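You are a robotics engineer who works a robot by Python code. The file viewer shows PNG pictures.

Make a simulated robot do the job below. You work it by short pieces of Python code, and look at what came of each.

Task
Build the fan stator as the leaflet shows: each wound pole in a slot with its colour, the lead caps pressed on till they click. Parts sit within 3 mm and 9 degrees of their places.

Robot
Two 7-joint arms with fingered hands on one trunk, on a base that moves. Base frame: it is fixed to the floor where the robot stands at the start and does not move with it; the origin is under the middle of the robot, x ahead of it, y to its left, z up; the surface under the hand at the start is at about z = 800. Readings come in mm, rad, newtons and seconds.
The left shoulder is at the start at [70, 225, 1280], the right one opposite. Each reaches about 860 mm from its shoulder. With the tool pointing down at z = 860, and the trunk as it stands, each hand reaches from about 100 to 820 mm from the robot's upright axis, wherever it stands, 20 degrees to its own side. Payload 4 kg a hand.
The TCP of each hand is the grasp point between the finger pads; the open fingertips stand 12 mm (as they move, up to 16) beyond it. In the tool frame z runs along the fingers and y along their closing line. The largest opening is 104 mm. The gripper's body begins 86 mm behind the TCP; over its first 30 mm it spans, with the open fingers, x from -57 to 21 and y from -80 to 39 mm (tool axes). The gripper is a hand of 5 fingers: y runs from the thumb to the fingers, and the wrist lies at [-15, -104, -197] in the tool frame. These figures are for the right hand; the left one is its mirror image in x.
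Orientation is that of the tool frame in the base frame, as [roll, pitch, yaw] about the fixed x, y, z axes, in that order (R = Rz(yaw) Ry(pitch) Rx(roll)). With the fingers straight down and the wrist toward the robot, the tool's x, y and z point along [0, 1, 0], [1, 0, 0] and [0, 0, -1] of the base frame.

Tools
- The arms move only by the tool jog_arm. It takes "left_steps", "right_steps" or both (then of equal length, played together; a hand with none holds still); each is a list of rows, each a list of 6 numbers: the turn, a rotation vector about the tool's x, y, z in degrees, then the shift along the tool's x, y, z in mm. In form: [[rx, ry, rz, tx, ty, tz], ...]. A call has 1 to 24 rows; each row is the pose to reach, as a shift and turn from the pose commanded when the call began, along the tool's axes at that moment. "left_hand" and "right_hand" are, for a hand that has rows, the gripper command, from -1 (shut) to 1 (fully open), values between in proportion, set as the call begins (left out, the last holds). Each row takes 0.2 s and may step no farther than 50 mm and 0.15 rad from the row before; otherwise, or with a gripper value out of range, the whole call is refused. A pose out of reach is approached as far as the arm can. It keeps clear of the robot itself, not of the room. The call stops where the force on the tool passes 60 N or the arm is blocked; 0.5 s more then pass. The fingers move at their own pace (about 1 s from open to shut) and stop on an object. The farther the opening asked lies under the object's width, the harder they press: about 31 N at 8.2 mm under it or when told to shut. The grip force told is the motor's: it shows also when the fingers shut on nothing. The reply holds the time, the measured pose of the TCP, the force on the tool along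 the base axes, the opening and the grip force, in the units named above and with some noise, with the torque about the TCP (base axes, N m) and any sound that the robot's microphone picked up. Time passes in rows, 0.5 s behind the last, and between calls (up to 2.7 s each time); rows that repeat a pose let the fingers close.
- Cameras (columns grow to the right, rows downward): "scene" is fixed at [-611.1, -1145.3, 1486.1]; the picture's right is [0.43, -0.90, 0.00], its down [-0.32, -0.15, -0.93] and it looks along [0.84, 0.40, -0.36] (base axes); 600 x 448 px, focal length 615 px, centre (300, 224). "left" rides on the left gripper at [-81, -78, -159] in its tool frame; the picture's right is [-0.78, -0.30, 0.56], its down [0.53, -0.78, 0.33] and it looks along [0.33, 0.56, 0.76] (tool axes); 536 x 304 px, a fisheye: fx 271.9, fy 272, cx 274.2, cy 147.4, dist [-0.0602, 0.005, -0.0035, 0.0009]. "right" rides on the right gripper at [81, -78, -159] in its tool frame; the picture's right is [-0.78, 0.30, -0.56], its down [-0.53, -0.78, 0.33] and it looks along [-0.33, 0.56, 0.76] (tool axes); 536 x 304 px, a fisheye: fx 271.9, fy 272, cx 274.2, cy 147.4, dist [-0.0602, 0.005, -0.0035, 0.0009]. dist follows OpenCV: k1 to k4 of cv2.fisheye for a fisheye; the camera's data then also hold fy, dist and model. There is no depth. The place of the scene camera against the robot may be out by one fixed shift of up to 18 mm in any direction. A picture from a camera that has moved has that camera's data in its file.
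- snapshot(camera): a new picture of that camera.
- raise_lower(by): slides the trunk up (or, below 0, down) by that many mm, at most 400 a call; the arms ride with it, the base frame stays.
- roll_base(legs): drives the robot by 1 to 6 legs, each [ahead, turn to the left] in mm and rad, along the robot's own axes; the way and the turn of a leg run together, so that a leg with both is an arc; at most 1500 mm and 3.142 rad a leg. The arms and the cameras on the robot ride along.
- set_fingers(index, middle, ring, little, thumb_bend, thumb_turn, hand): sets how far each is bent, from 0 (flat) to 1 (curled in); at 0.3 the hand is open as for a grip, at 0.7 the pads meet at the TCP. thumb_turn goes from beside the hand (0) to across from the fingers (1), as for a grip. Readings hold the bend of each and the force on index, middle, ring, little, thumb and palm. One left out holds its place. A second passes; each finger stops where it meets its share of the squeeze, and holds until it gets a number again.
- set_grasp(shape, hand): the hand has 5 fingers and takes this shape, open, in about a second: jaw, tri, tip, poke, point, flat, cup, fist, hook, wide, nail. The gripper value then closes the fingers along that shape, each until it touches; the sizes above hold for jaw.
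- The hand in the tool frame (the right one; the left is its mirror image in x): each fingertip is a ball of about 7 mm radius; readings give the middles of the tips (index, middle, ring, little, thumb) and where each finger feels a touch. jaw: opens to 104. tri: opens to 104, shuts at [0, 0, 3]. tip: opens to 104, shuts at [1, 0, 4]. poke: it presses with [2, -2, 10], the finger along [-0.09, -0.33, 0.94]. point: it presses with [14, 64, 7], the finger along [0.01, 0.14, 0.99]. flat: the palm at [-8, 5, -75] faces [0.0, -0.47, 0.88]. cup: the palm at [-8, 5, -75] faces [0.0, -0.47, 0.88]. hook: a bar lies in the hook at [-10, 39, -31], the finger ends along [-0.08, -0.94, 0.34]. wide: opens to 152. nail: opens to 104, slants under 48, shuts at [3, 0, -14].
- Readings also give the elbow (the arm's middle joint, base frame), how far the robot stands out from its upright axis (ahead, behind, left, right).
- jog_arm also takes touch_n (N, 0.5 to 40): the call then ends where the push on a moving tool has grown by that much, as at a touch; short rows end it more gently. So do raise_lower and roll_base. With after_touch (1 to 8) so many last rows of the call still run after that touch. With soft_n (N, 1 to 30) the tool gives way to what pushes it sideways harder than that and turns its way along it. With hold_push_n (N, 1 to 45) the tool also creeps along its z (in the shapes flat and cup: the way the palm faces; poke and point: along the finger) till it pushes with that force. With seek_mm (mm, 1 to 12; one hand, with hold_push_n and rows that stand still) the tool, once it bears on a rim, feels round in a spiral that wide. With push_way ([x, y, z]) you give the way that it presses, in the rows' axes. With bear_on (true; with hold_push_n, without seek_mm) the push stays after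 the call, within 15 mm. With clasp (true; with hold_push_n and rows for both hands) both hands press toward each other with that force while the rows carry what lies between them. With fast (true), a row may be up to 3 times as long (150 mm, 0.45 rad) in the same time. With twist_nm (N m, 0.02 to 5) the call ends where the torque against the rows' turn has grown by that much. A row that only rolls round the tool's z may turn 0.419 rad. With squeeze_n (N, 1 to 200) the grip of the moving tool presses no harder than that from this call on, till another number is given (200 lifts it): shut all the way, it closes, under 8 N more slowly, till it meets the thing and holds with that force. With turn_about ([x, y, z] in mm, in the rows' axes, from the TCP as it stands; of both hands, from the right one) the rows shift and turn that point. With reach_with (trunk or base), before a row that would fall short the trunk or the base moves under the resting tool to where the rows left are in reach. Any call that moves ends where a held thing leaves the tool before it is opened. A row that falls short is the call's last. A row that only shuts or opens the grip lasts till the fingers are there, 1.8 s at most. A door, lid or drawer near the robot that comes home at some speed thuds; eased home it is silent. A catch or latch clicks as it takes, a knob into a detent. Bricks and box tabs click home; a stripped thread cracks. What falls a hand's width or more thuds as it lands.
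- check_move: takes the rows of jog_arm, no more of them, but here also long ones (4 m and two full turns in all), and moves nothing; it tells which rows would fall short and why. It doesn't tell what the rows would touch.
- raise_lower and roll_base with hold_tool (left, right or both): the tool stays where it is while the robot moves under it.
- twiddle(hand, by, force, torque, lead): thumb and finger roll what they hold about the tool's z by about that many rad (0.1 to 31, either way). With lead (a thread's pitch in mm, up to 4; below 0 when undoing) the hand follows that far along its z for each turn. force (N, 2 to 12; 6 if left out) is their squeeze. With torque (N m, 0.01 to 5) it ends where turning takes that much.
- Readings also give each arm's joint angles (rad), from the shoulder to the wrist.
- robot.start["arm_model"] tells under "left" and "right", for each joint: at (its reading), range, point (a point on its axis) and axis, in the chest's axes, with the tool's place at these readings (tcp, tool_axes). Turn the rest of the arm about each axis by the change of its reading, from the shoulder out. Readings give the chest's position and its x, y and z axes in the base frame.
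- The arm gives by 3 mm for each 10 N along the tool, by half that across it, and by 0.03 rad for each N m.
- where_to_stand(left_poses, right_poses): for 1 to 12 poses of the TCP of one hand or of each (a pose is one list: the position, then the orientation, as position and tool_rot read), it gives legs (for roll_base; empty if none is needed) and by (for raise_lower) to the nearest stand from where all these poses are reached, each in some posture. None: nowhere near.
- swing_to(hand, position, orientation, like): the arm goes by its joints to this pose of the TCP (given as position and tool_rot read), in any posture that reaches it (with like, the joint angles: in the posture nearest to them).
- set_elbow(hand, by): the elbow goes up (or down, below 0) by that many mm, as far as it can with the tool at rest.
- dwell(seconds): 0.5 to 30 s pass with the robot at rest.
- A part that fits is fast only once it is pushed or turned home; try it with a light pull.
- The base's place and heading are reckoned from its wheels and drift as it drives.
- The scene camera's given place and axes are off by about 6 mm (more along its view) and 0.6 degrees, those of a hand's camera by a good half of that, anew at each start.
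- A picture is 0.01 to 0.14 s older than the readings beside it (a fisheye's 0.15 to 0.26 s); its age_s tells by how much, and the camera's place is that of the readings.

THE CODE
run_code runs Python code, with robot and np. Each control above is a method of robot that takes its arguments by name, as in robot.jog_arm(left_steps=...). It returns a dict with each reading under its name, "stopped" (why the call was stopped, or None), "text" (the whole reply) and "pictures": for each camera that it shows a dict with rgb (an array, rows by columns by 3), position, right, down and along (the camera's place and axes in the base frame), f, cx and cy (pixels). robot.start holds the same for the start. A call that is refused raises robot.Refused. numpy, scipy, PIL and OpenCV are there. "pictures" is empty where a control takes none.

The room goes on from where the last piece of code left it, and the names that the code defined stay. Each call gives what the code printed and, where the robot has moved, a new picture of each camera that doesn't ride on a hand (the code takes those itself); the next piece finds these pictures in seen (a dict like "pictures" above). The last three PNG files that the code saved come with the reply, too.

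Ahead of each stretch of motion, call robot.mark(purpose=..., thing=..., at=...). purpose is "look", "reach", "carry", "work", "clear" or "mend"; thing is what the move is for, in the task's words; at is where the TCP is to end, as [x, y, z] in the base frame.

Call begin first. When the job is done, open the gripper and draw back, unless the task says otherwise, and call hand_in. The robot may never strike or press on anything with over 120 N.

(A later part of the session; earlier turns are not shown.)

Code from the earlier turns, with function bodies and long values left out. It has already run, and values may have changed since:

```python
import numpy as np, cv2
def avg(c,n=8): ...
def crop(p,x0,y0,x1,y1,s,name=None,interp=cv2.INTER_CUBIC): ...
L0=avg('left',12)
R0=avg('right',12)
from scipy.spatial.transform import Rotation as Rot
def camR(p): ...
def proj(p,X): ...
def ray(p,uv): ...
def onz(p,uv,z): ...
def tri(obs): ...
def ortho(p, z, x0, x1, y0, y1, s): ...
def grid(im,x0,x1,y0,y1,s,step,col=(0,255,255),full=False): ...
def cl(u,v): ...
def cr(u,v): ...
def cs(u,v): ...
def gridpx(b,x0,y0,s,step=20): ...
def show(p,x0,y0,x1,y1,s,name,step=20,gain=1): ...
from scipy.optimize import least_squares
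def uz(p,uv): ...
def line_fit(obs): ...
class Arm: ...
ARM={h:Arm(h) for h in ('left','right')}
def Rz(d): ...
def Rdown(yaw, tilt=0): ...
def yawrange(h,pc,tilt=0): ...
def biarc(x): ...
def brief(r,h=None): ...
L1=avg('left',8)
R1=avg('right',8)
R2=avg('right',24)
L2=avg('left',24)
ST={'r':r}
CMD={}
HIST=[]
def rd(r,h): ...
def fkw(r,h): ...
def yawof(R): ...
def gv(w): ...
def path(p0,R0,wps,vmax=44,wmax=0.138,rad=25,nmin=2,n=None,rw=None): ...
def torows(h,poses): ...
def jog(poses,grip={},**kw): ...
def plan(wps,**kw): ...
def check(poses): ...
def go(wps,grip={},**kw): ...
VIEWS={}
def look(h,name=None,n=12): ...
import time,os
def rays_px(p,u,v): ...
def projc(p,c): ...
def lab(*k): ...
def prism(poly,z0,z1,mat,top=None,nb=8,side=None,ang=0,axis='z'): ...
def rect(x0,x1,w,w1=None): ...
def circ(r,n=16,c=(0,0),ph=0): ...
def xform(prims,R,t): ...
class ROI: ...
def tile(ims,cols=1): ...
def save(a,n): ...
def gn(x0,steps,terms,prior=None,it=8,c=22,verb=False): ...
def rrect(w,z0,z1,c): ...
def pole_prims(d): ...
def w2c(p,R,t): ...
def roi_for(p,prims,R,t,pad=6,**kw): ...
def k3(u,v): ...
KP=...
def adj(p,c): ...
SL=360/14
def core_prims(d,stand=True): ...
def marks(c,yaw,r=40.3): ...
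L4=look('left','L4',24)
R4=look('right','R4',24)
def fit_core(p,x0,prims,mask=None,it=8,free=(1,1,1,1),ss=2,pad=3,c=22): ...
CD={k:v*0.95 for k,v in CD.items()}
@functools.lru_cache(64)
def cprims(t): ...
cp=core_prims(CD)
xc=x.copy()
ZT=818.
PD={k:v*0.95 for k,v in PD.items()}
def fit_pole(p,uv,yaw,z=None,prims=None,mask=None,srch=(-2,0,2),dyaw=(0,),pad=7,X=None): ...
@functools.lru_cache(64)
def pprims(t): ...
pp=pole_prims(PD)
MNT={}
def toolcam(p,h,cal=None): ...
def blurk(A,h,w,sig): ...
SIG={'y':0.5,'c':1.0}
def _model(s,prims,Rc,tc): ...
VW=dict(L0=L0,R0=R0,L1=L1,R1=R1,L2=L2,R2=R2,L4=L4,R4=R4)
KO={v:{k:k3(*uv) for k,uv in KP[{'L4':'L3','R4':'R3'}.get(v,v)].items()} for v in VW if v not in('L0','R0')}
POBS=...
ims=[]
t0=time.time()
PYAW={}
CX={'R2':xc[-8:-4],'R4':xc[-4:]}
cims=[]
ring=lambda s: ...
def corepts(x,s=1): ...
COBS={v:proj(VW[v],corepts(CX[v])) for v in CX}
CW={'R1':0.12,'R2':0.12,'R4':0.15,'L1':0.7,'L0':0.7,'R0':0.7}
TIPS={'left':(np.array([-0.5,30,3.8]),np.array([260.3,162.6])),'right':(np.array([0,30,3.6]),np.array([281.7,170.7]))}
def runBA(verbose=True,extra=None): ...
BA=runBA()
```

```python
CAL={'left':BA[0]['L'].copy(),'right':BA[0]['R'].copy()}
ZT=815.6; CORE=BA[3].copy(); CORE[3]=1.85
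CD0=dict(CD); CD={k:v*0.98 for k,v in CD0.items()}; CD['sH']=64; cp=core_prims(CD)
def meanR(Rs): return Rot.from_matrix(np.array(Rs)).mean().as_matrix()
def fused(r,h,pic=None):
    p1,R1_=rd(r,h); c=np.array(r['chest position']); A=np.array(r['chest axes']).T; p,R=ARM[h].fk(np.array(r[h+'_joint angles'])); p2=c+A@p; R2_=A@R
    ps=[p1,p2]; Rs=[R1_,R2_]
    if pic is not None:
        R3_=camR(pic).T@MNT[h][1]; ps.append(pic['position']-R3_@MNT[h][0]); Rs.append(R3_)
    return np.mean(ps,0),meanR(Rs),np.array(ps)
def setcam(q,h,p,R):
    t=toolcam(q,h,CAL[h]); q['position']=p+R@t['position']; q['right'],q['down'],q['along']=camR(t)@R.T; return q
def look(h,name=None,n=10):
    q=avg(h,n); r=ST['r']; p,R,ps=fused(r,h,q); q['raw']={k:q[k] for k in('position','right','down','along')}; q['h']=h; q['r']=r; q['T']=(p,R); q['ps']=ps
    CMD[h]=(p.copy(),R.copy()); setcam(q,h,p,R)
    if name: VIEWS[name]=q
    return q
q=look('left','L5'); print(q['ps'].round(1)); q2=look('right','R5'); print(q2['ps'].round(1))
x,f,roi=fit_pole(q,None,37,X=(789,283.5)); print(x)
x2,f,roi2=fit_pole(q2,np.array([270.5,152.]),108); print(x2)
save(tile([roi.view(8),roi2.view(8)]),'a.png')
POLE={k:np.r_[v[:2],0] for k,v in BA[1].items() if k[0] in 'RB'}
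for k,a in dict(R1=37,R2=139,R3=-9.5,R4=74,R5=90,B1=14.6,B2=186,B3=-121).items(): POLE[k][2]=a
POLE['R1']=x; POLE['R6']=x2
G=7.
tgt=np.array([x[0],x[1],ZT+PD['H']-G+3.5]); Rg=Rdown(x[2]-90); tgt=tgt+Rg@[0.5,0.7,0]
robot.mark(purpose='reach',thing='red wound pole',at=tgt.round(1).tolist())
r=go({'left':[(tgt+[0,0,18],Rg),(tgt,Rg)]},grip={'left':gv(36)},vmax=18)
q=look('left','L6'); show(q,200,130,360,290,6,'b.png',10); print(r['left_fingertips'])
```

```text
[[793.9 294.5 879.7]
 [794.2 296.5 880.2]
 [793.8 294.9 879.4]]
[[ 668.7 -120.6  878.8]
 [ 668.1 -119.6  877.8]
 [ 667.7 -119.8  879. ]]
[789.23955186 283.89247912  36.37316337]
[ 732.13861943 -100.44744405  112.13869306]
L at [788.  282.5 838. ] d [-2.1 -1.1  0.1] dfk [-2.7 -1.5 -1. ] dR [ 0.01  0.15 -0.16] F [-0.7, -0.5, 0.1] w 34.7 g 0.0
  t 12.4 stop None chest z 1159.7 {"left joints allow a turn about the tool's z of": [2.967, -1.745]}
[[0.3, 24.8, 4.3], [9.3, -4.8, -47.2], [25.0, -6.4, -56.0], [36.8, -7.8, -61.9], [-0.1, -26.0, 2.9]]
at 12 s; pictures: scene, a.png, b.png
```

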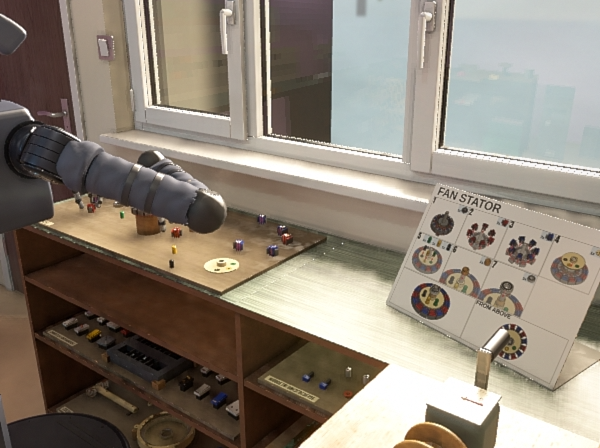

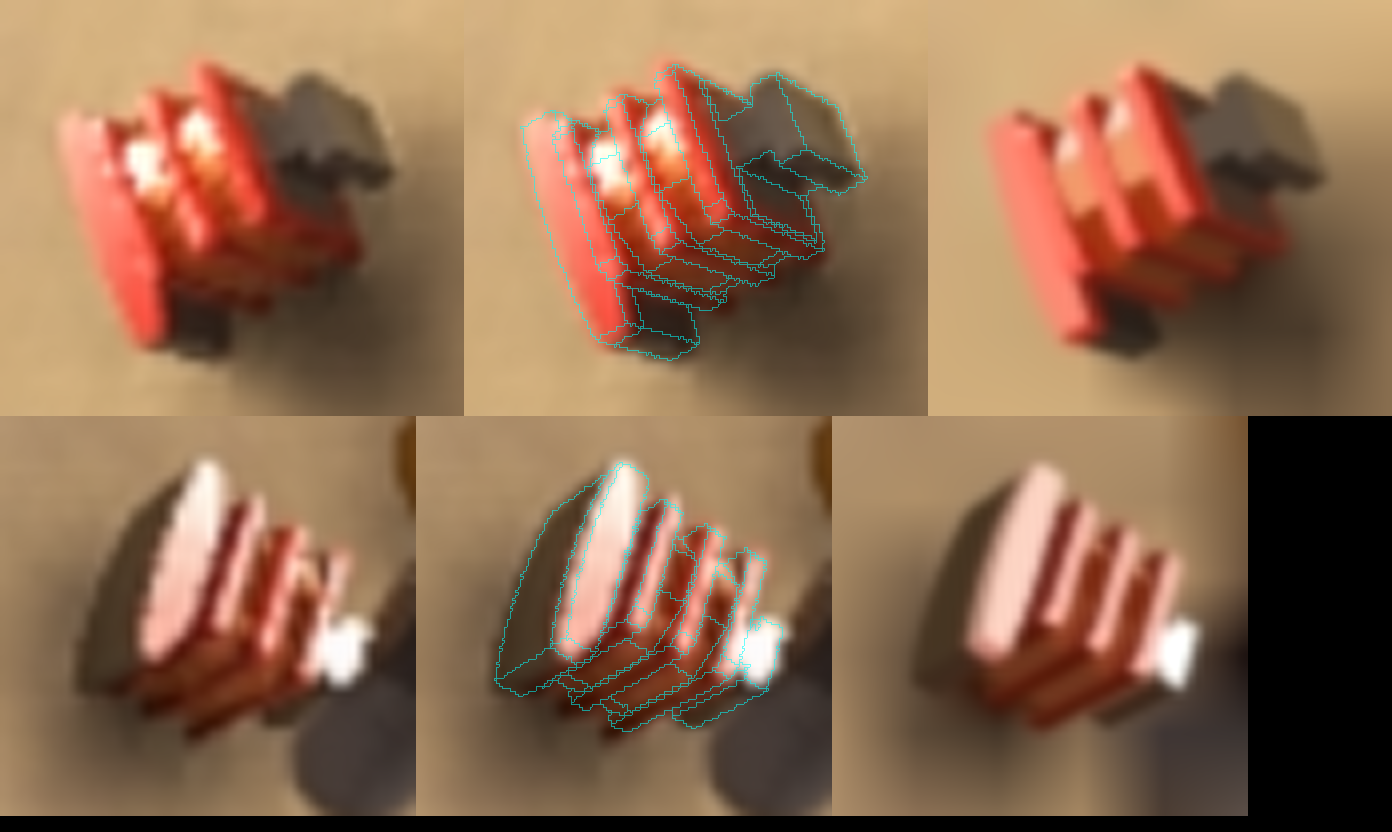

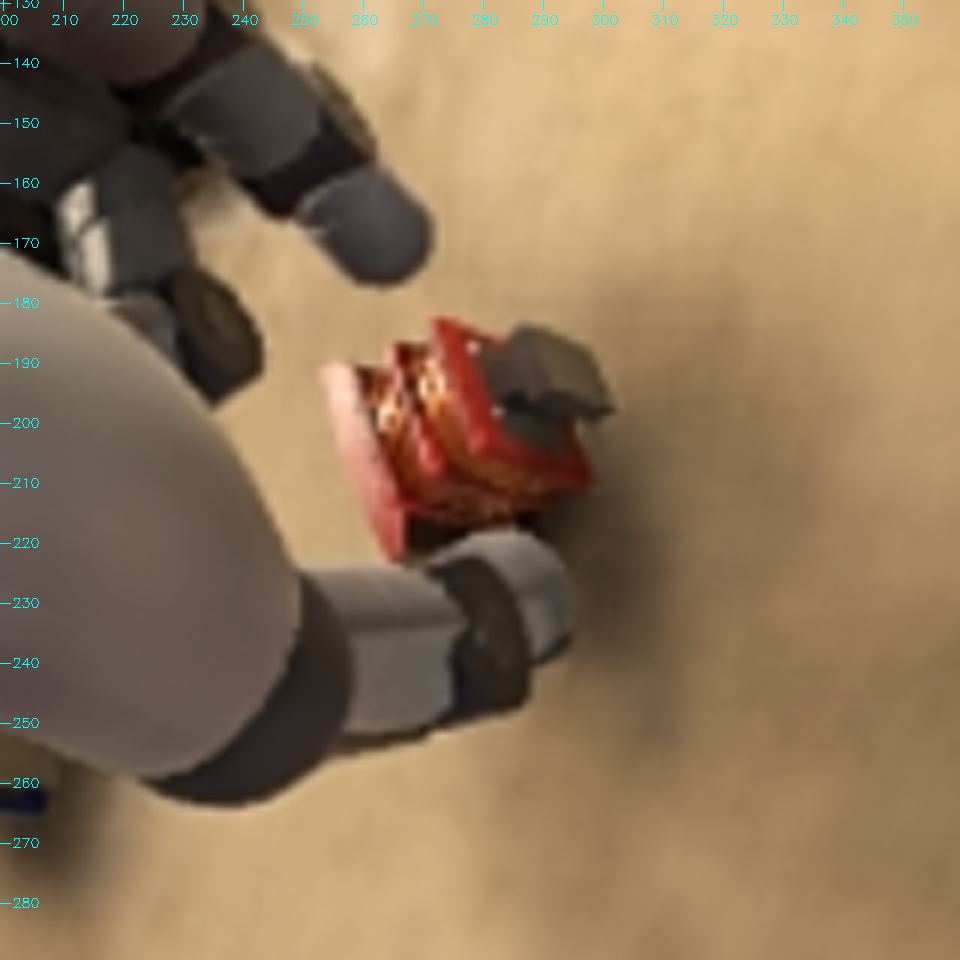

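```python
def fmask(q,grow=1.0,index=True):
    h=q['h']; sg=1 if h=='right' else -1; tips=np.array(q['r'][h+'_fingertips']); t=toolcam(q,h,CAL[h]); m=np.ones(q['rgb'].shape[:2],np.uint8)
    def cap(a,b,ra,rb):
        for s in np.linspace(0,1,10):
            c=a+(b-a)*s; rr=(ra+(rb-ra)*s+grow)*272/np.linalg.norm(c-t['position']); uv=proj(t,c)
            cv2.circle(m,(int(uv[0]*16),int(uv[1]*16)),int(rr*16),0,-1,cv2.LINE_8,4)
    i,tb=tips[0],tips[4]
    if index: cap(i,i+[2*sg,9,-14],6.8,7.5); cap(i+[2*sg,9,-14],np.array([10*sg,38,-62]),8.5,10)
    a=tb+[0,-7,-9]; b=np.array([4*sg,-38+0.25*(tb[1]+26),-34]); cap(tb,a,7.2,8.0); cap(a,b,8,9); cap(b+[1*sg,0,-8],np.array([12*sg,-36,-72]),13,21)
    for k in (1,2,3): cap(tips[k]+[0,8,10],tips[k]+[0,28,18],12,12)
    return m
q=VIEWS['L6']; m=fmask(q); im=dict(q); im['rgb']=q['rgb']*(0.6+0.4*m[...,None]); show(im,200,130,360,290,6,'b.png',10)
x,f,roi=fit_pole(q,None,36.4,X=POLE['R1'][:2],mask=m); print(x,q['ps'].round(1),tgt.round(1))
p,R=q['T']; print('pole in tool',R.T@(np.r_[x[:2],ZT]-p))
save(roi.view(8),'a.png')
```

```text
[785.42475358 284.997584    37.37983192] [[788.  282.5 838. ]
 [787.5 284.1 836.9]
 [787.  283.9 836.2]] [790.1 283.6 837.9]
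pole in tool [-0.75334094 -2.38887106 21.4199304 ]
at 12 s; pictures: b.png, a.png
```

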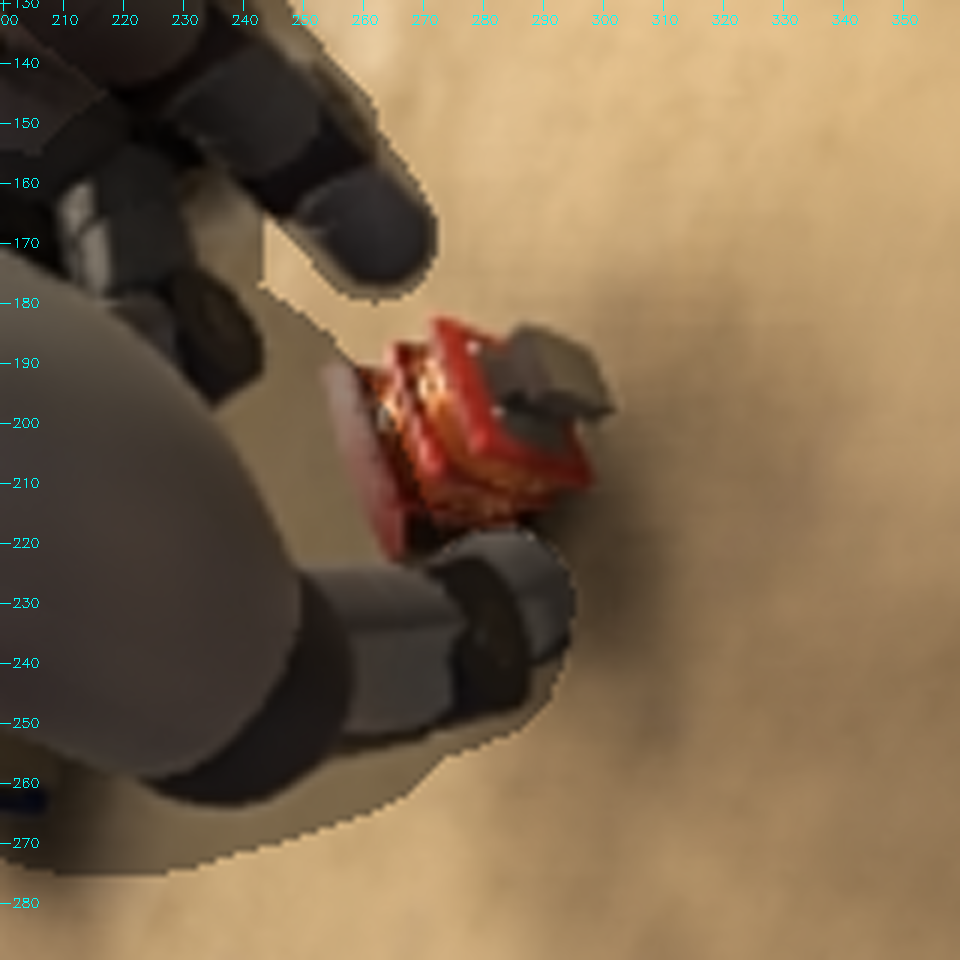

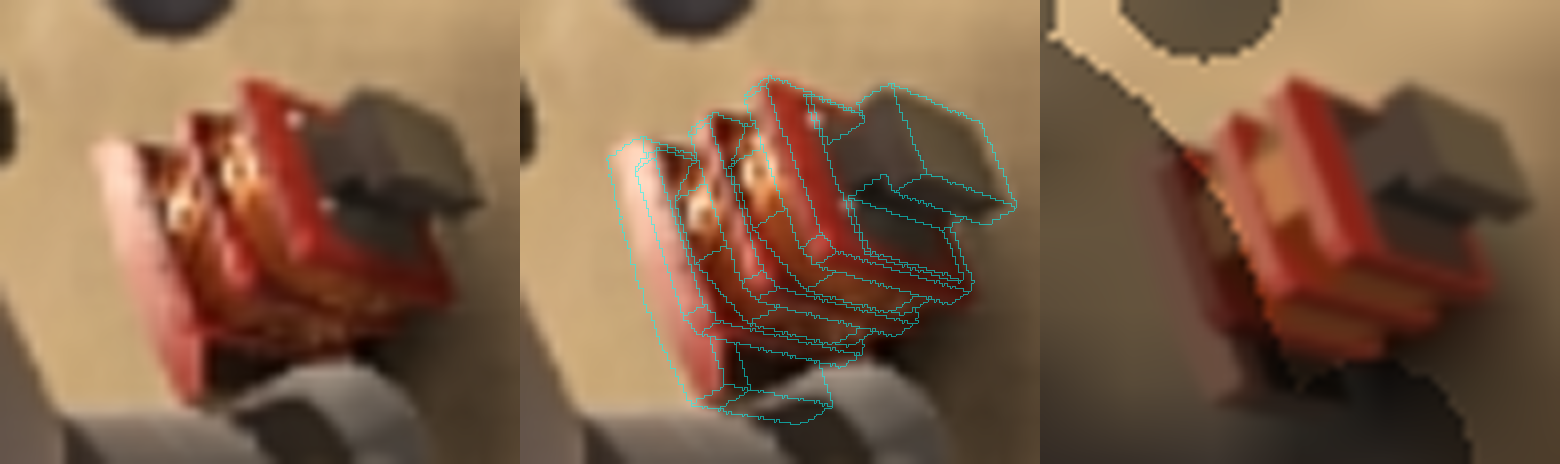

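```python
def fmask(q,grow=1.0,index=True):
    h=q['h']; sg=1 if h=='right' else -1; tips=np.array(q['r'][h+'_fingertips']); t=toolcam(q,h,CAL[h]); m=np.ones(q['rgb'].shape[:2],np.uint8)
    def cap(a,b,ra,rb):
        for s in np.linspace(0,1,10):
            c=a+(b-a)*s; rr=(ra+(rb-ra)*s+grow)*272/np.linalg.norm(c-t['position']); uv=proj(t,c)
            cv2.circle(m,(int(uv[0]*16),int(uv[1]*16)),int(rr*16),0,-1,cv2.LINE_8,4)
    i,tb=tips[0],tips[4]
    if index: cap(i,i+[2*sg,9,-14],6.5,7.5); cap(i+[2*sg,9,-14],np.array([10*sg,38,-62]),8.5,10)
    a=tb+[0,-7,-9]; b=np.array([4*sg,-38+0.55*(tb[1]+26),-34]); cap(tb,a,7.2,8.0); cap(a,b,7.5,7.5); cap(b+[-4*sg,-1,-11],np.array([3*sg,-38+0.2*(tb[1]+26),-74]),11,18)
    for k in (1,2,3): cap(tips[k]+[0,8,10],tips[k]+[0,28,18],10,10)
    return m
KG=0.3
def look(h,name=None,n=10,gain=None):
    q=avg(h,n); r=ST['r']; p,R,ps=fused(r,h,q); q['raw']={k:q[k] for k in('position','right','down','along')}; q['h']=h; q['r']=r; q['ps']=ps; q['cmd']=CMD[h]
    g=KG if gain is None else gain
    if ST.get('seen_'+h)==r['time']: g=0
    ST['seen_'+h]=r['time']
    p=CMD[h][0]+g*(p-CMD[h][0]); R=meanR([R,R,CMD[h][1]]) if g>0 else CMD[h][1]; q['T']=(p,R)
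    CMD[h]=(p.copy(),R.copy()); setcam(q,h,p,R)
    if name: VIEWS[name]=q
    return q
CMD['left']=(np.array([789.2,283.0,837.6]),CMD['left'][1])
RS=47.4+PD['Lc']/2
def seat(k,core=None,dz=0):
    c=CORE if core is None else core; a=c[3]+k*SL
    return c[:3]+Rz(a)@[RS,0,-CD['T']-PD['tz0']+dz],a
robot.mark(purpose='reach',thing='red wound pole',at=CMD['left'][0].round(1).tolist())
r=jog({'left':[CMD['left']]},grip={'left':-1},squeeze_n=20)
print(r['left_fingertips'],r['left_finger forces'])
qg=look('left','L7')
p0,R0_=CMD['left']; s,a=seat(0,dz=26); Rp=Rdown(a-90); tgt=s+[0,0,22]
robot.mark(purpose='carry',thing='red wound pole',at=tgt.round(1).tolist())
w={'left':[(p0+[0,0,35],R0_),(np.array([792,120,tgt[2]+12]),Rdown(-76)),(tgt+[0,15,6],Rp),(tgt,Rp)]}
ok=check(plan(w)); print(ok.split('\n')[0])
if ok.startswith('every') and r['left_width']>12:
    r=go(w); print(r['left_fingertips'],r['left_finger forces'])
    q=look('left','L8'); show(q,0,0,536,304,3,'a.png'); save(np.hstack([crop(qg,230,150,330,250,7),crop(q,230,150,330,250,7)]),'b.png')
```

```text
L at [788.1 282.4 837.7] d [-1.1 -0.6  0.1] dfk [-1.8 -0.9 -0.7] dR [0.01 0.06 0.03] F [0.5, -0.3, 1.1] w 13.4 g 20.3
  t 13.9 stop None chest z 1159.7 {'left_mean force': [0.01, -0.22, 0.07], 'left_touch': [[-2.2, 9.3, 3.5], None, None, None, [-0.3, -11.1, 3.7]], 'right_mean force': [-0.16, 0.01, -0.14], "left joints allow a turn about the tool's z of": [2.967, -1.745]}
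[[-1.6, 11.7, 4.4], [8.7, -3.7, -51.9], [25.0, -6.9, -59.5], [36.8, -6.6, -65.7], [0.2, -16.1, 3.5]] [18.2, 0.0, 0.1, 0.1, 18.3, 0.0]
every row is in reach
L at [789.9   2.  928.4] d [ 1.4 -4.5  2.6] dfk [-0.7 -3.9  1.2] dR [-0.1   0.17  0.1 ] F [0.4, -0.8, -0.8] w 12.8 g 19.9
  t 16.1 stop None chest z 1159.7 {'left_touch': [[-2.1, 8.5, 3.9], None, None, None, [-1.0, -10.7, 3.3]], "left joints allow a turn about the tool's z of": [2.618, -3.316]}
[[-1.6, 11.7, 4.4], [9.4, -2.7, -57.9], [25.6, -3.6, -66.2], [37.3, -5.9, -70.1], [-1.3, -14.9, 2.7]] [19.2, 0.0, 0.0, 0.0, 18.9, 0.0]
at 16 s; pictures: scene, a.png, b.png
```

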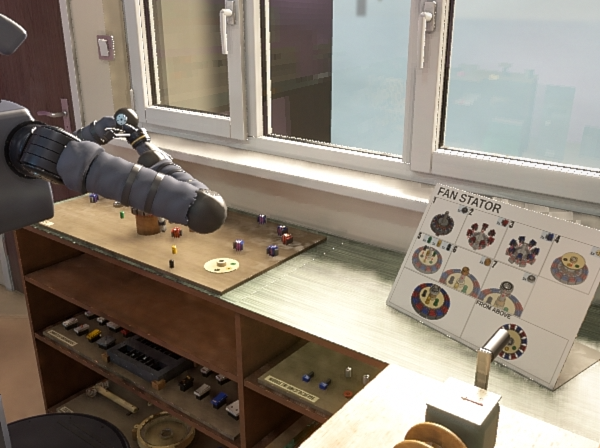

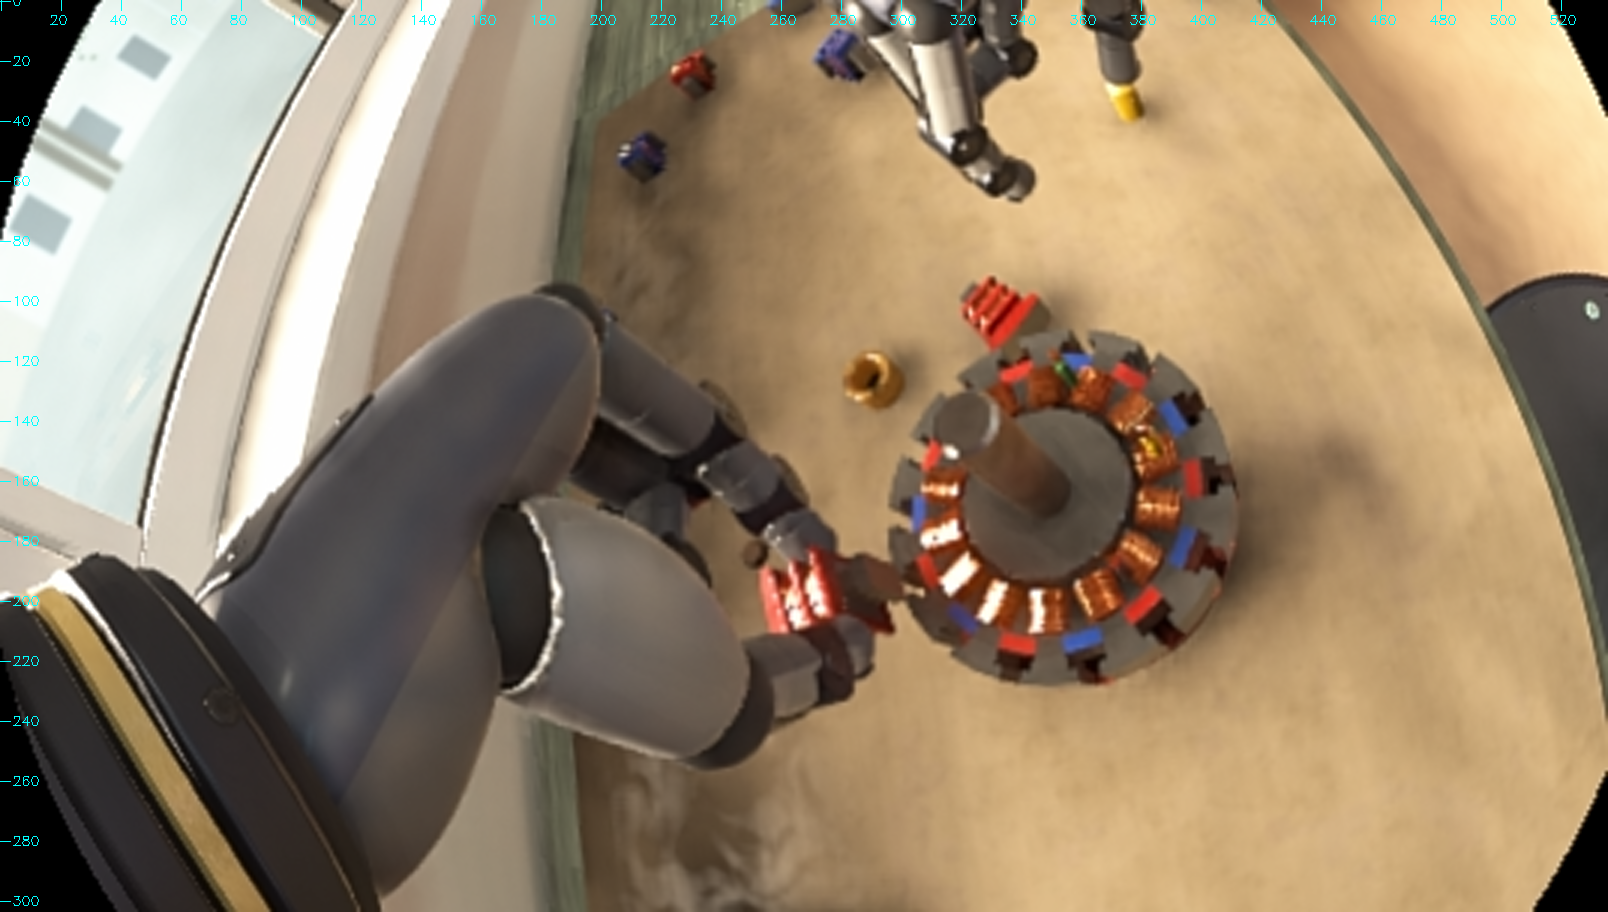

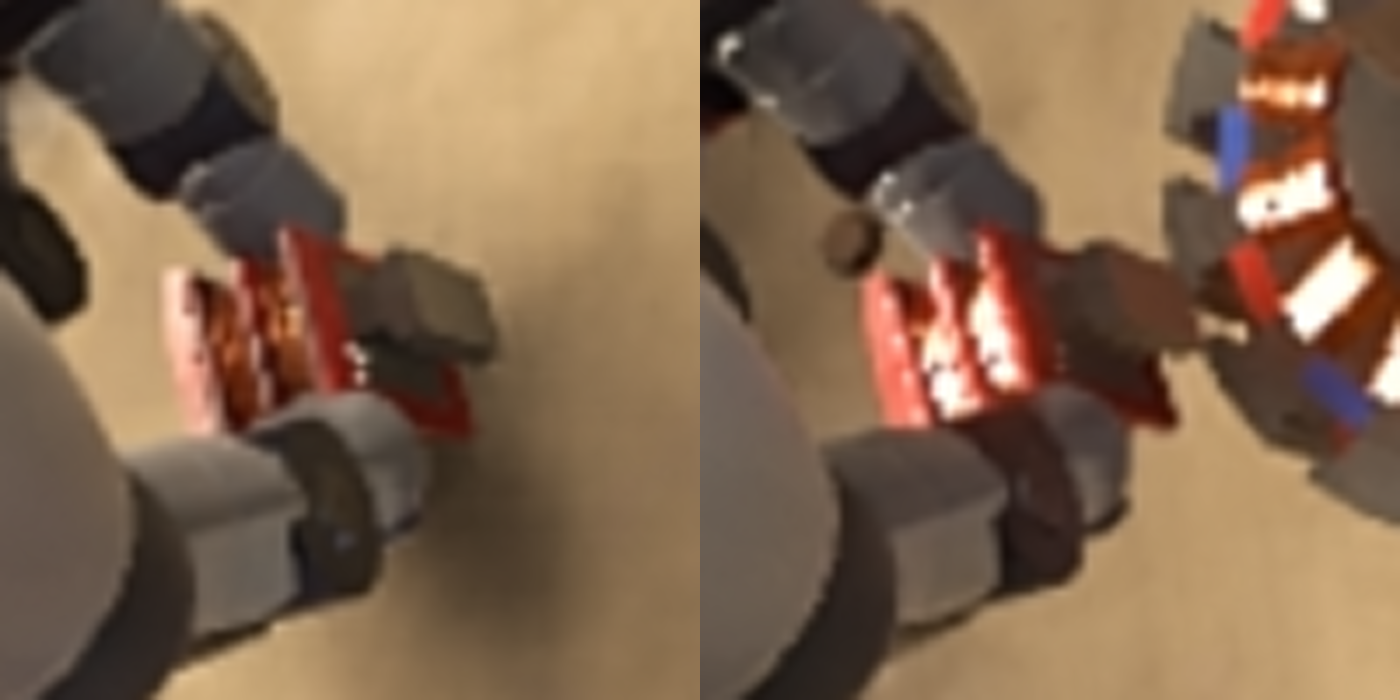

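```python
def held_pose(x,good,h):
    # pole pose in the tool frame; x=(tx,ty,tz,rx,ry,rz deg about tool axes, turning about the grip line)
    sg=(1 if h=='left' else -1)*(1 if good else -1)
    R0=np.array([[sg,0,0],[0,-sg,0],[0,0,-1.]]).T; R=Rot.from_rotvec(np.radians(x[3:6])).as_matrix()@R0
    return R,np.array(x[:3])-R@[0,0,GZ]
GZ=19.
def fit_held(q,good,x0,sd=(3,0.5,3,3,5,5),prims=None,extra=None,mean=None,it=10,c=22):
    h=q['h']; t=toolcam(q,h,CAL[h]); prims=prims or pp; m=fmask(q,0.6,index=False); mi=fmask(q,0.6)
    R,tt=held_pose(x0,good,h); roi=roi_for(t,prims,R,tt,pad=5,mask=m,ss=4)
    roi.model(prims,*w2c(t,R,tt)); cov=roi.cov.reshape(roi.h,roi.w); x0_,y0_,x1_,y1_=roi.box
    keep=(mi[y0_:y1_,x0_:x1_]>0)|(cv2.erode((cov>.5).astype(np.uint8),np.ones((2,2),np.uint8))>0)
    if extra is not None: keep&=(extra[y0_:y1_,x0_:x1_]>0)|(cv2.erode((cov>.5).astype(np.uint8),np.ones((2,2),np.uint8))>0)
    roi.m=roi.m*keep.ravel(); mean=np.array(x0 if mean is None else mean,float)
    x,f,C=gn(x0,[.25,.25,.3,1,1,1],[(roi,lambda x:(prims,*w2c(t,*held_pose(x,good,h))),range(6))],prior=lambda x:4*(x-mean)/np.array(sd),it=it,c=c)
    return x,f,roi,C
def prim_mask(q,prims,R,t,grow=2):
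    m=np.ones(q['rgb'].shape[:2],np.uint8); Rc,tc=w2c(q,R,t)
    for pr in prims:
        uv=projc(q,pr[3]@Rc.T+tc); cv2.fillConvexPoly(m,cv2.convexHull((uv*16).astype(np.int32)),0,cv2.LINE_8,4)
    return cv2.erode(m,np.ones((2*grow+1,2*grow+1),np.uint8)) if grow else m
q=VIEWS['L8']; x0=np.array([-1.2,-1.6,3,0,0,0.])
t=toolcam(q,'left',CAL['left'])
mc=fmask(q)*prim_mask(t,pp,*held_pose(x0,True,'left'))
X=onz(q,k3(1045,497),CORE[2]+5.6); t0=time.time()
xc_,f,roic,C=fit_core(q,np.array([X[0],X[1],CORE[2],1.85]),cp,mask=mc); print(xc_.round(2),np.sqrt(np.diag(C)).round(2),q['T'][0],q['ps'],time.time()-t0)
mcore=prim_mask(q,cp,Rz(xc_[3]),xc_[:3],1)
xa,f,roia,C=fit_held(VIEWS['L7'],True,x0); print(xa.round(2),(4*np.sqrt(np.diag(C))).round(2))
xb,f,roib,C=fit_held(q,True,x0,extra=mcore); print(xb.round(2),(4*np.sqrt(np.diag(C))).round(2))
save(roic.view(4),'a.png'); save(tile([roia.view(8),roib.view(8)]),'b.png')
```

```text
[735.08  -3.38 893.46   1.8 ] [0.01 0.01 0.03 0.01] [789.49845733   2.37105284 928.07056944] [[789.9          2.         928.4       ]
 [788.22146044   4.30506001 926.79849445]
 [787.56311288   3.40546834 926.70719994]] 9.529279470443726
[-0.02 -1.43  3.82 -0.55  6.3   3.4 ] [0.15 0.18 0.27 1.04 0.73 0.63]
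[ 0.46 -1.46  3.93  0.53 -2.38  0.97] [0.14 0.15 0.25 0.68 0.36 0.51]
at 16 s; pictures: a.png, b.png
```

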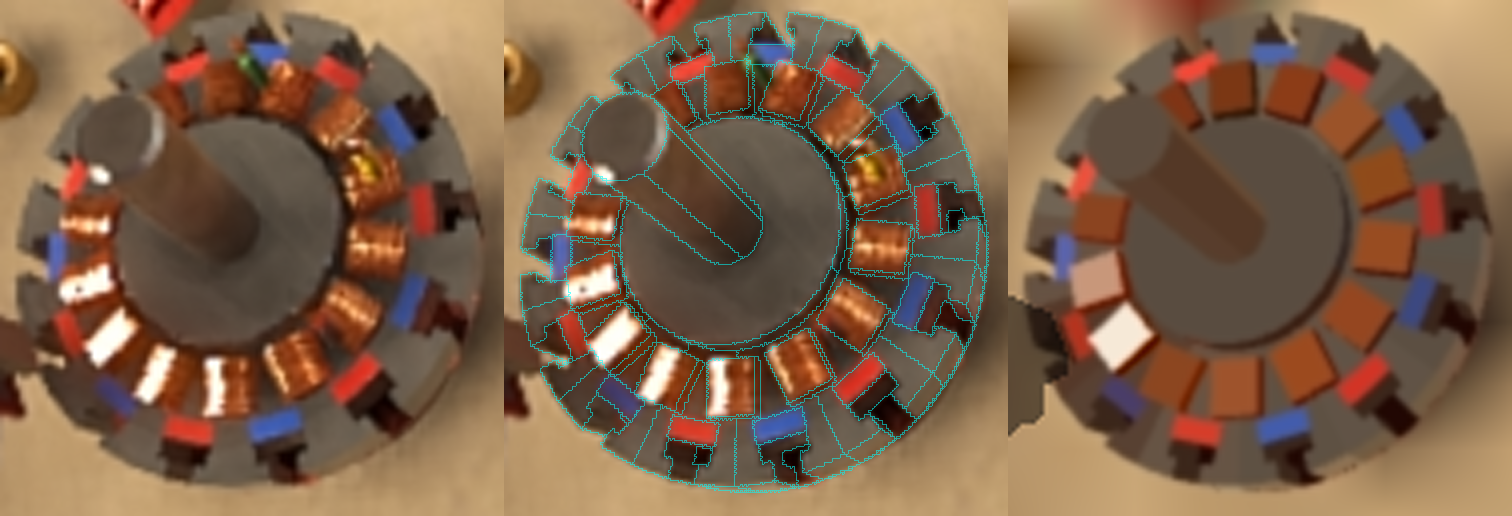

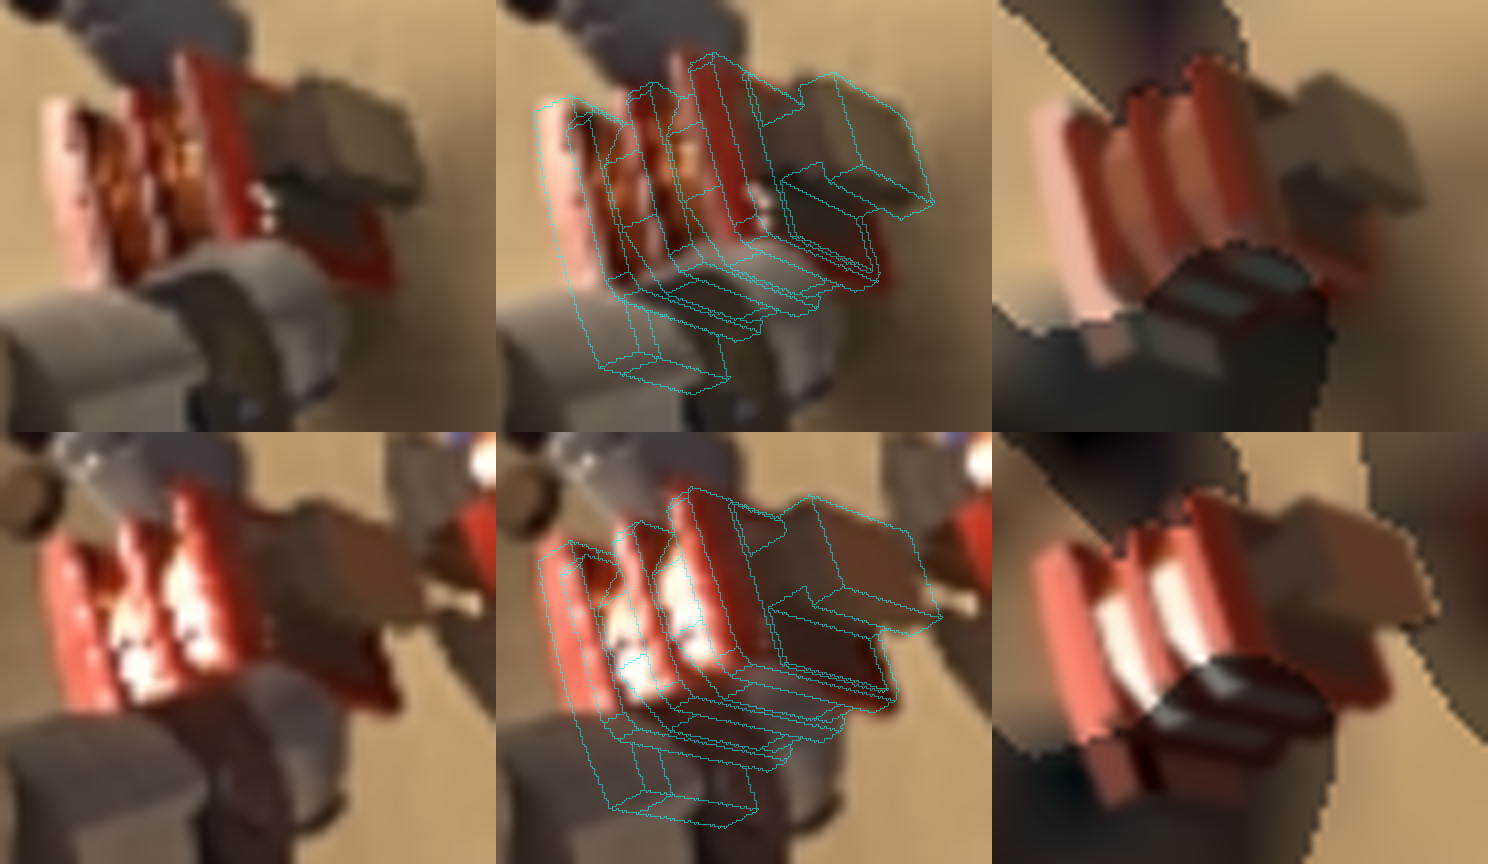

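```python
q=VIEWS['L8']
x6,f,roi=fit_pole(q,k3(996,305),112,mask=mcore); print('R6',x6,POLE['R6'])
print('sleeve',onz(q,k3(868,373),828.7),BA[1]['s'],'stud',onz(q,k3(754,550),818.4),BA[1]['d1'])
pr,Rr=VIEWS['R5']['T']; ti=pr+Rr@[0,30,3.4]; print('right index',ti,onz(q,k3(1016,181),ti[2]))
qn=look('left','L8b'); print(np.abs(qn['rgb']-q['rgb']).mean())
print(ST['r']['text'])
for hh in HIST: print(hh[0],hh[1].round(1),hh[3],hh[7]['chest position'],hh[7]['chest axes'])
```

```text
R6 [ 730.90873561 -104.5340257   113.85680612] [ 732.13861943 -100.44744405  112.13869306]
sleeve [ 789.67120012 -118.40932992  828.7       ] [ 790.39183354 -112.06238296  828.66716238] stud [869.97385256 -80.98171384 818.4       ] [884.44815261  -5.17654389 818.40795241]
right index [ 696.70791196 -110.75660011  875.22668135] [ 697.54482695 -116.7613684   875.22668135]
3.369847
time: 16.1
left_position: [789.9, 2.0, 928.4]
left_tool_rot: [3.14, 0.003, 0.034]
left_contact_force: [0.4, -0.8, -0.8]
left_ft_torque: [0.01, 0.01, 0.01]
left_width: 12.8
left_grip_force: 19.9
left_shape: tip
left_bend: [0.65, 1.0, 1.0, 1.0, 0.64, 1.0]
left_finger forces: [19.2, 0.0, 0.0, 0.0, 18.9, 0.0]
left_fingertips: [[-1.6, 11.7, 4.4], [9.4, -2.7, -57.9], [25.6, -3.6, -66.2], [37.3, -5.9, -70.1], [-1.3, -14.9, 2.7]]
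left_touch: [[-2.1, 8.5, 3.9], -, -, -, [-1.0, -10.7, 3.3]]
left_joint angles: [0.998, 0.394, -0.866, 1.646, 1.276, -1.408, -0.375]
left_elbow: [660.2, 358.6, 1000.4]
right_position: [668.9, -120.7, 878.8]
right_tool_rot: [3.138, 0.001, 1.884]
right_contact_force: [-0.1, -1.2, 0.5]
right_ft_torque: [-0.01, -0.01, 0.01]
right_width: 44.2
right_grip_force: 0.1
right_shape: tip
right_bend: [0.52, 0.93, 0.95, 0.96, 0.53, 1.0]
right_finger forces: [0.0, 0.0, 0.0, 0.0, 0.0, 0.0]
right_fingertips: [[0.0, 30.0, 3.4], [-8.7, -4.0, -47.2], [-25.0, -7.0, -55.5], [-36.0, -7.7, -60.9], [0.3, -31.4, 2.9]]
right_joint angles: [0.925, 0.953, -1.178, 2.321, -2.4, 1.239, -2.323]
right_elbow: [411.4, -432.3, 1043.1]
left joints allow a turn about the tool's z of: [2.618, -3.316]
trunk travel left (down, up): [-655.0, 285.0]
robot x, y, heading: [264.9, 86.7, -0.189]
stands out: [595.0, 270.0, 415.0, 555.0]
chest position: [266.9, 90.1, 1159.7]
chest axes: [[0.9827, -0.1853, -0.0003], [0.1853, 0.9827, 0.0001], [0.0003, -0.0001, 1.0]]
left [793. 292. 880.] [793.7 294.4 880. ] [266.9, 90.3, 1159.7] [[0.9827, -0.1853, -0.0003], [0.1853, 0.9827, -0.0001], [0.0003, 0.0, 1.0]]
right [ 667. -119.  880.] [ 668.8 -120.5  878.6] [266.9, 90.3, 1159.7] [[0.9827, -0.1853, -0.0003], [0.1853, 0.9827, -0.0001], [0.0003, 0.0, 1.0]]
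left [790.1 283.6 837.9] [788.  282.5 838. ] [266.7, 90.4, 1159.7] [[0.9827, -0.1853, -0.0001], [0.1853, 0.9827, -0.0001], [0.0001, 0.0001, 1.0]]
left [789.2 283.  837.6] [788.1 282.4 837.7] [266.7, 90.3, 1159.7] [[0.9827, -0.1853, -0.0001], [0.1853, 0.9827, 0.0], [0.0001, 0.0, 1.0]]
left [788.5   6.5 925.8] [789.9   2.  928.4] [266.9, 90.1, 1159.7] [[0.9827, -0.1853, -0.0003], [0.1853, 0.9827, 0.0001], [0.0003, -0.0001, 1.0]]
at 16 s; pictures: none, as the robot has not moved
```

```python
qn=VIEWS['L8b']
save(np.hstack([crop(q,240,100,420,240,4),crop(qn,240,100,420,240,4)]),'a.png')
xc2,f,roic,C=fit_core(qn,xc_,cp,mask=mc,it=4); print(xc2.round(2),qn['raw']['position'],q['raw']['position'],qn['age_s'],q['age_s'], q['rgb'].mean(),qn['rgb'].mean())
save(np.hstack([crop(VIEWS[k],245,175,310,230,10,interp=cv2.INTER_LANCZOS4) for k in ('L6','L8b')]),'b.png')
```

```text
[735.1   -3.42 893.34   1.81] [ 704.3   79.1 1085.6] [ 704.3   79.1 1085.6] 0.226 0.226 131.40373 128.03758
at 16 s; pictures: a.png, b.png
```

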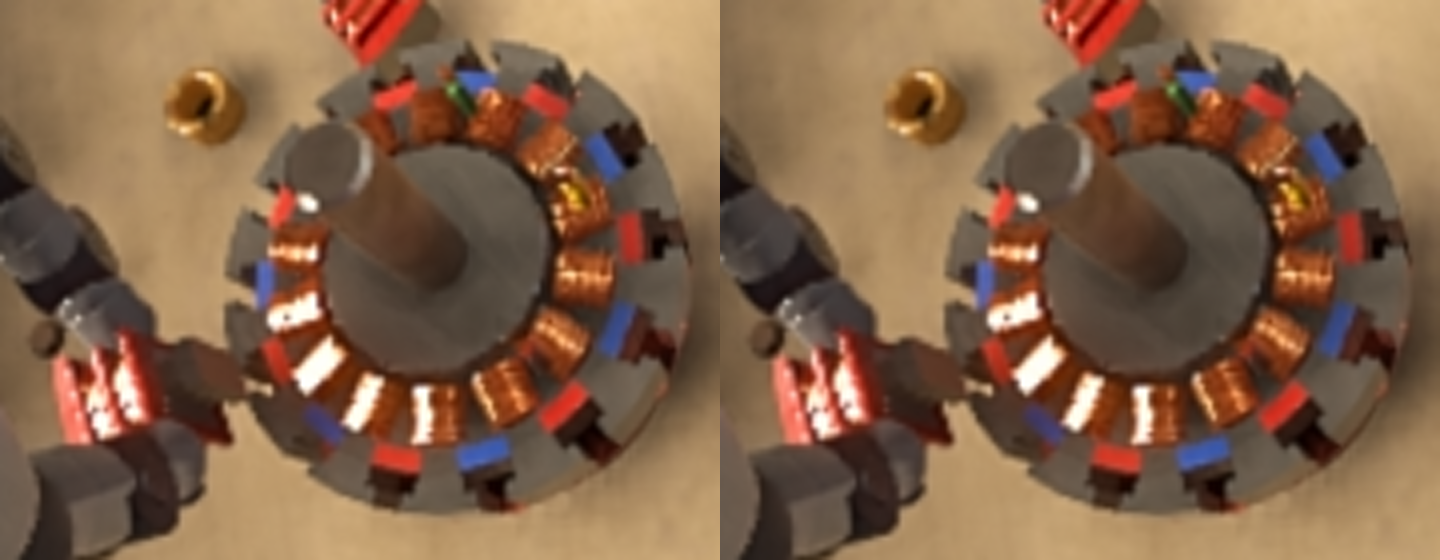

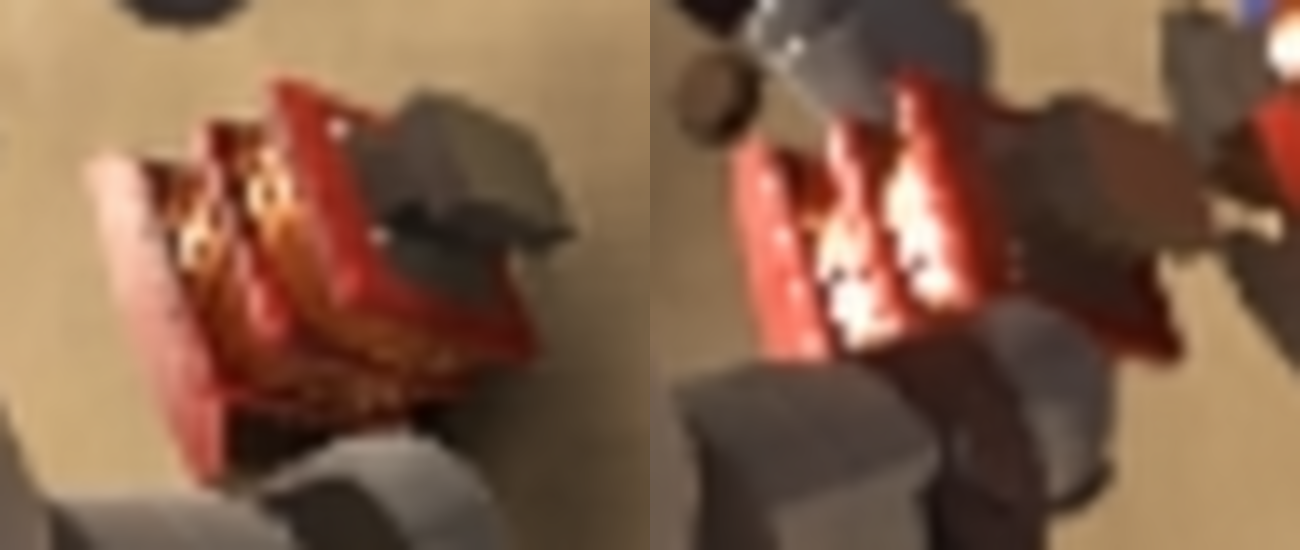

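```python
def rawview(q):
    d=dict(q); d.update(q['raw']); return d
VW['L8']=rawview(VIEWS['L8']); VW['L6']=rawview(VIEWS['L6'])
q=VIEWS['L8']
KO['L8']=dict(s=k3(868,373),d2=k3(754,550),R6b=proj(q,[x6[0],x6[1],ZT+16]))
KO['R4']['R6b']=proj(VIEWS['R5'],[*POLE['R6'][:2],ZT+16])
KO['L6']=dict(R1=proj(VIEWS['L6'],[785.425,284.998,ZT+16]))
show(VIEWS['L6'],0,0,536,304,3,'a.png')
COBS['L8']=proj(q,corepts(xc_,0.98)); CW['L8']=0.12
def runBA(verbose=True,extra=None,sp=1.2,sr=0.12,stip=1.0):
    vs=list(VW); names=sorted({k for v in KO for k in KO[v]}); names=[k for k in names if sum(k in KO[v] for v in KO)>1]
    X0={k:tri([(VW[v],KO[v][k]) for v in KO if k in KO[v]])[0] for k in names}
    ispole=lambda k:k[0] in 'RB' and k[1:2].isdigit()
    nn=len(names); o1=12; o2=o1+3*nn; o3=o2+6*len(vs)
    def unpack(x): return {'L':x[:6],'R':x[6:12]},dict(zip(names,x[o1:o2].reshape(-1,3))),x[o2:o3].reshape(-1,6),x[o3:o3+4],x[o3+4],x[o3+5],x[o3+6:o3+9],x[o3+9:o3+12]
    def f(x):
        cal,X,nz,cx,sc,zt,bo,to=unpack(x); out=[x[:3]/0.35,x[3:6]/3.5,x[6:9]/0.35,x[9:12]/3.5,bo/[8,8,.7],to/stip]
        for k in names:
            if ispole(k): out.append([(X[k][2]-zt-16)/0.2])
        for i,v in enumerate(vs):
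            q=adj(VW[v],cal[v[0]]+nz[i]); out+= [nz[i,:3]/sr,nz[i,3:]/sp]
            T=(lambda P:P@Rz(bo[2]).T+[bo[0],bo[1],0]) if v in('L0','R0') else (lambda P:P)
            ks=[k for k in KO.get(v,{}) if k in X]
            if ks: out.append(((proj(q,T(np.array([X[k] for k in ks])))-np.array([KO[v][k] for k in ks]))/np.array([[0.3 if ispole(k) else 0.55] for k in ks])).ravel())
            if v in COBS: out.append(((proj(q,T(corepts(cx,sc)))-COBS[v])/CW[v]).ravel())
        for h,sg in (('left',-1),('right',1)):
            out.append((proj(toolcam(L4,h,cal[h[0].upper()]),TIPS[h][0]+to*[sg,1,1])-TIPS[h][1])/0.7)
        if extra: out.append(extra(*unpack(x)))
        return np.concatenate(out)
    s=least_squares(f,np.r_[np.zeros(12),np.concatenate([X0[k] for k in names]),np.zeros(6*len(vs)),[730,0,890,2],1,818,np.zeros(6)],loss='soft_l1',x_scale='jac')
    sd=np.sqrt(np.diag(np.linalg.inv(s.jac.T@s.jac))); a=unpack(s.x); b=unpack(sd)
    if verbose:
        print('cost',s.cost,len(s.fun)-len(s.x))
        for k in 'LR': print(k,a[0][k].round(2),b[0][k].round(2))
        print('core',a[3].round(2),b[3].round(2),'scale',round(a[4],4),round(b[4],4),'zt',round(a[5],2),round(b[5],2),'base',a[6].round(2),'tipoff',a[7].round(2))
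        print({k:a[1][k].round(1).tolist() for k in names})
        print({v:a[2][i].round(2).tolist() for i,v in enumerate(vs)})
    return a
BA=runBA(); BA2=runBA(stip=5)
```

```text
cost 64.90392627909928 172
L [ 0.11 -0.15  0.03  5.46  1.34  0.78] [0.19 0.17 0.16 1.22 1.16 2.16]
R [-0.19  0.08 -0.22  0.04 -3.8   0.04] [0.19 0.15 0.16 1.2  1.2  2.12]
core [732.36   3.77 895.85   1.92] [1.37 0.98 2.22 0.2 ] scale 0.9821 0.0048 zt 814.88 2.38 base [ 3.28  2.13 -0.44] tipoff [-0.86 -0.27 -0.15]
{'B1': [867.7, 352.0, 830.9], 'B2': [1032.7, 262.1, 830.9], 'B3': [878.3, -143.6, 830.9], 'R1': [786.5, 284.6, 830.9], 'R2': [919.6, 217.0, 830.8], 'R3': [928.1, 336.5, 830.9], 'R4': [964.9, 294.5, 830.9], 'R5': [963.6, -56.9, 830.9], 'R6b': [729.7, -100.3, 830.9], 'b': [872.4, 245.6, 824.2], 'd1': [883.6, -5.3, 817.8], 'd2': [869.6, -73.9, 818.3], 'g': [787.0, 155.2, 832.7], 'r1': [864.5, 149.1, 819.3], 'r2': [853.7, 94.3, 819.0], 's': [788.9, -112.7, 828.9], 'y': [628.8, -166.6, 834.6]}
{'L0': [0.02, -0.02, -0.01, -0.09, 0.4, -0.11], 'R0': [-0.06, -0.11, -0.0, 0.96, -0.33, -0.4], 'L1': [-0.03, -0.01, 0.05, 0.53, -0.22, 0.84], 'R1': [-0.05, 0.11, -0.01, 0.62, 1.57, -0.42], 'L2': [0.06, 0.01, -0.05, -0.14, 0.47, 0.96], 'R2': [0.03, 0.04, -0.0, 0.83, -1.23, 0.92], 'L4': [0.02, -0.02, 0.08, 1.43, 0.01, -0.36], 'R4': [0.07, -0.08, -0.01, -1.8, 0.17, 0.01], 'L8': [0.01, -0.01, -0.05, 0.17, 2.48, -3.33], 'L6': [-0.04, 0.03, -0.0, -0.97, -2.36, 0.22]}
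cost 64.27989196488744 172
L [ 0.09 -0.15  0.05  4.68  1.48  0.  ] [0.19 0.17 0.16 1.97 1.6  2.35]
R [-0.2   0.08 -0.21  0.89 -3.67 -0.73] [0.19 0.15 0.16 1.88 1.65 2.38]
core [732.43   3.63 896.46   1.93] [1.52 1.   2.96 0.21] scale 0.9839 0.005 zt 815.47 3.11 base [ 3.49  2.1  -0.44] tipoff [-1.78 -0.04 -0.42]
{'B1': [867.9, 352.4, 831.5], 'B2': [1033.2, 262.5, 831.5], 'B3': [878.6, -143.9, 831.5], 'R1': [786.6, 284.9, 831.5], 'R2': [919.8, 217.2, 831.4], 'R3': [928.4, 336.9, 831.4], 'R4': [965.3, 294.8, 831.5], 'R5': [964.1, -57.1, 831.5], 'R6b': [729.7, -100.6, 831.5], 'b': [872.6, 245.9, 824.8], 'd1': [883.9, -5.4, 818.3], 'd2': [869.9, -74.1, 818.8], 'g': [787.1, 155.3, 833.2], 'r1': [864.7, 149.2, 819.9], 'r2': [853.9, 94.3, 819.6], 's': [789.0, -113.0, 829.5], 'y': [628.7, -167.0, 835.1]}
{'L0': [0.01, -0.03, -0.01, -0.06, 0.36, -0.17], 'R0': [-0.07, -0.1, -0.0, 0.92, -0.4, -0.46], 'L1': [-0.03, -0.01, 0.05, 0.45, -0.36, 0.74], 'R1': [-0.05, 0.11, -0.01, 0.61, 1.23, -0.51], 'L2': [0.05, 0.01, -0.04, -0.13, 0.32, 1.01], 'R2': [0.03, 0.04, -0.0, 0.74, -1.53, 0.96], 'L4': [0.02, -0.02, 0.07, 1.68, -0.01, -0.31], 'R4': [0.07, -0.08, -0.01, -2.1, 0.11, 0.06], 'L8': [0.01, -0.02, -0.06, 0.41, 2.12, -3.28], 'L6': [-0.04, 0.02, -0.0, -0.69, -2.42, 0.22]}
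at 16 s; pictures: a.png
```

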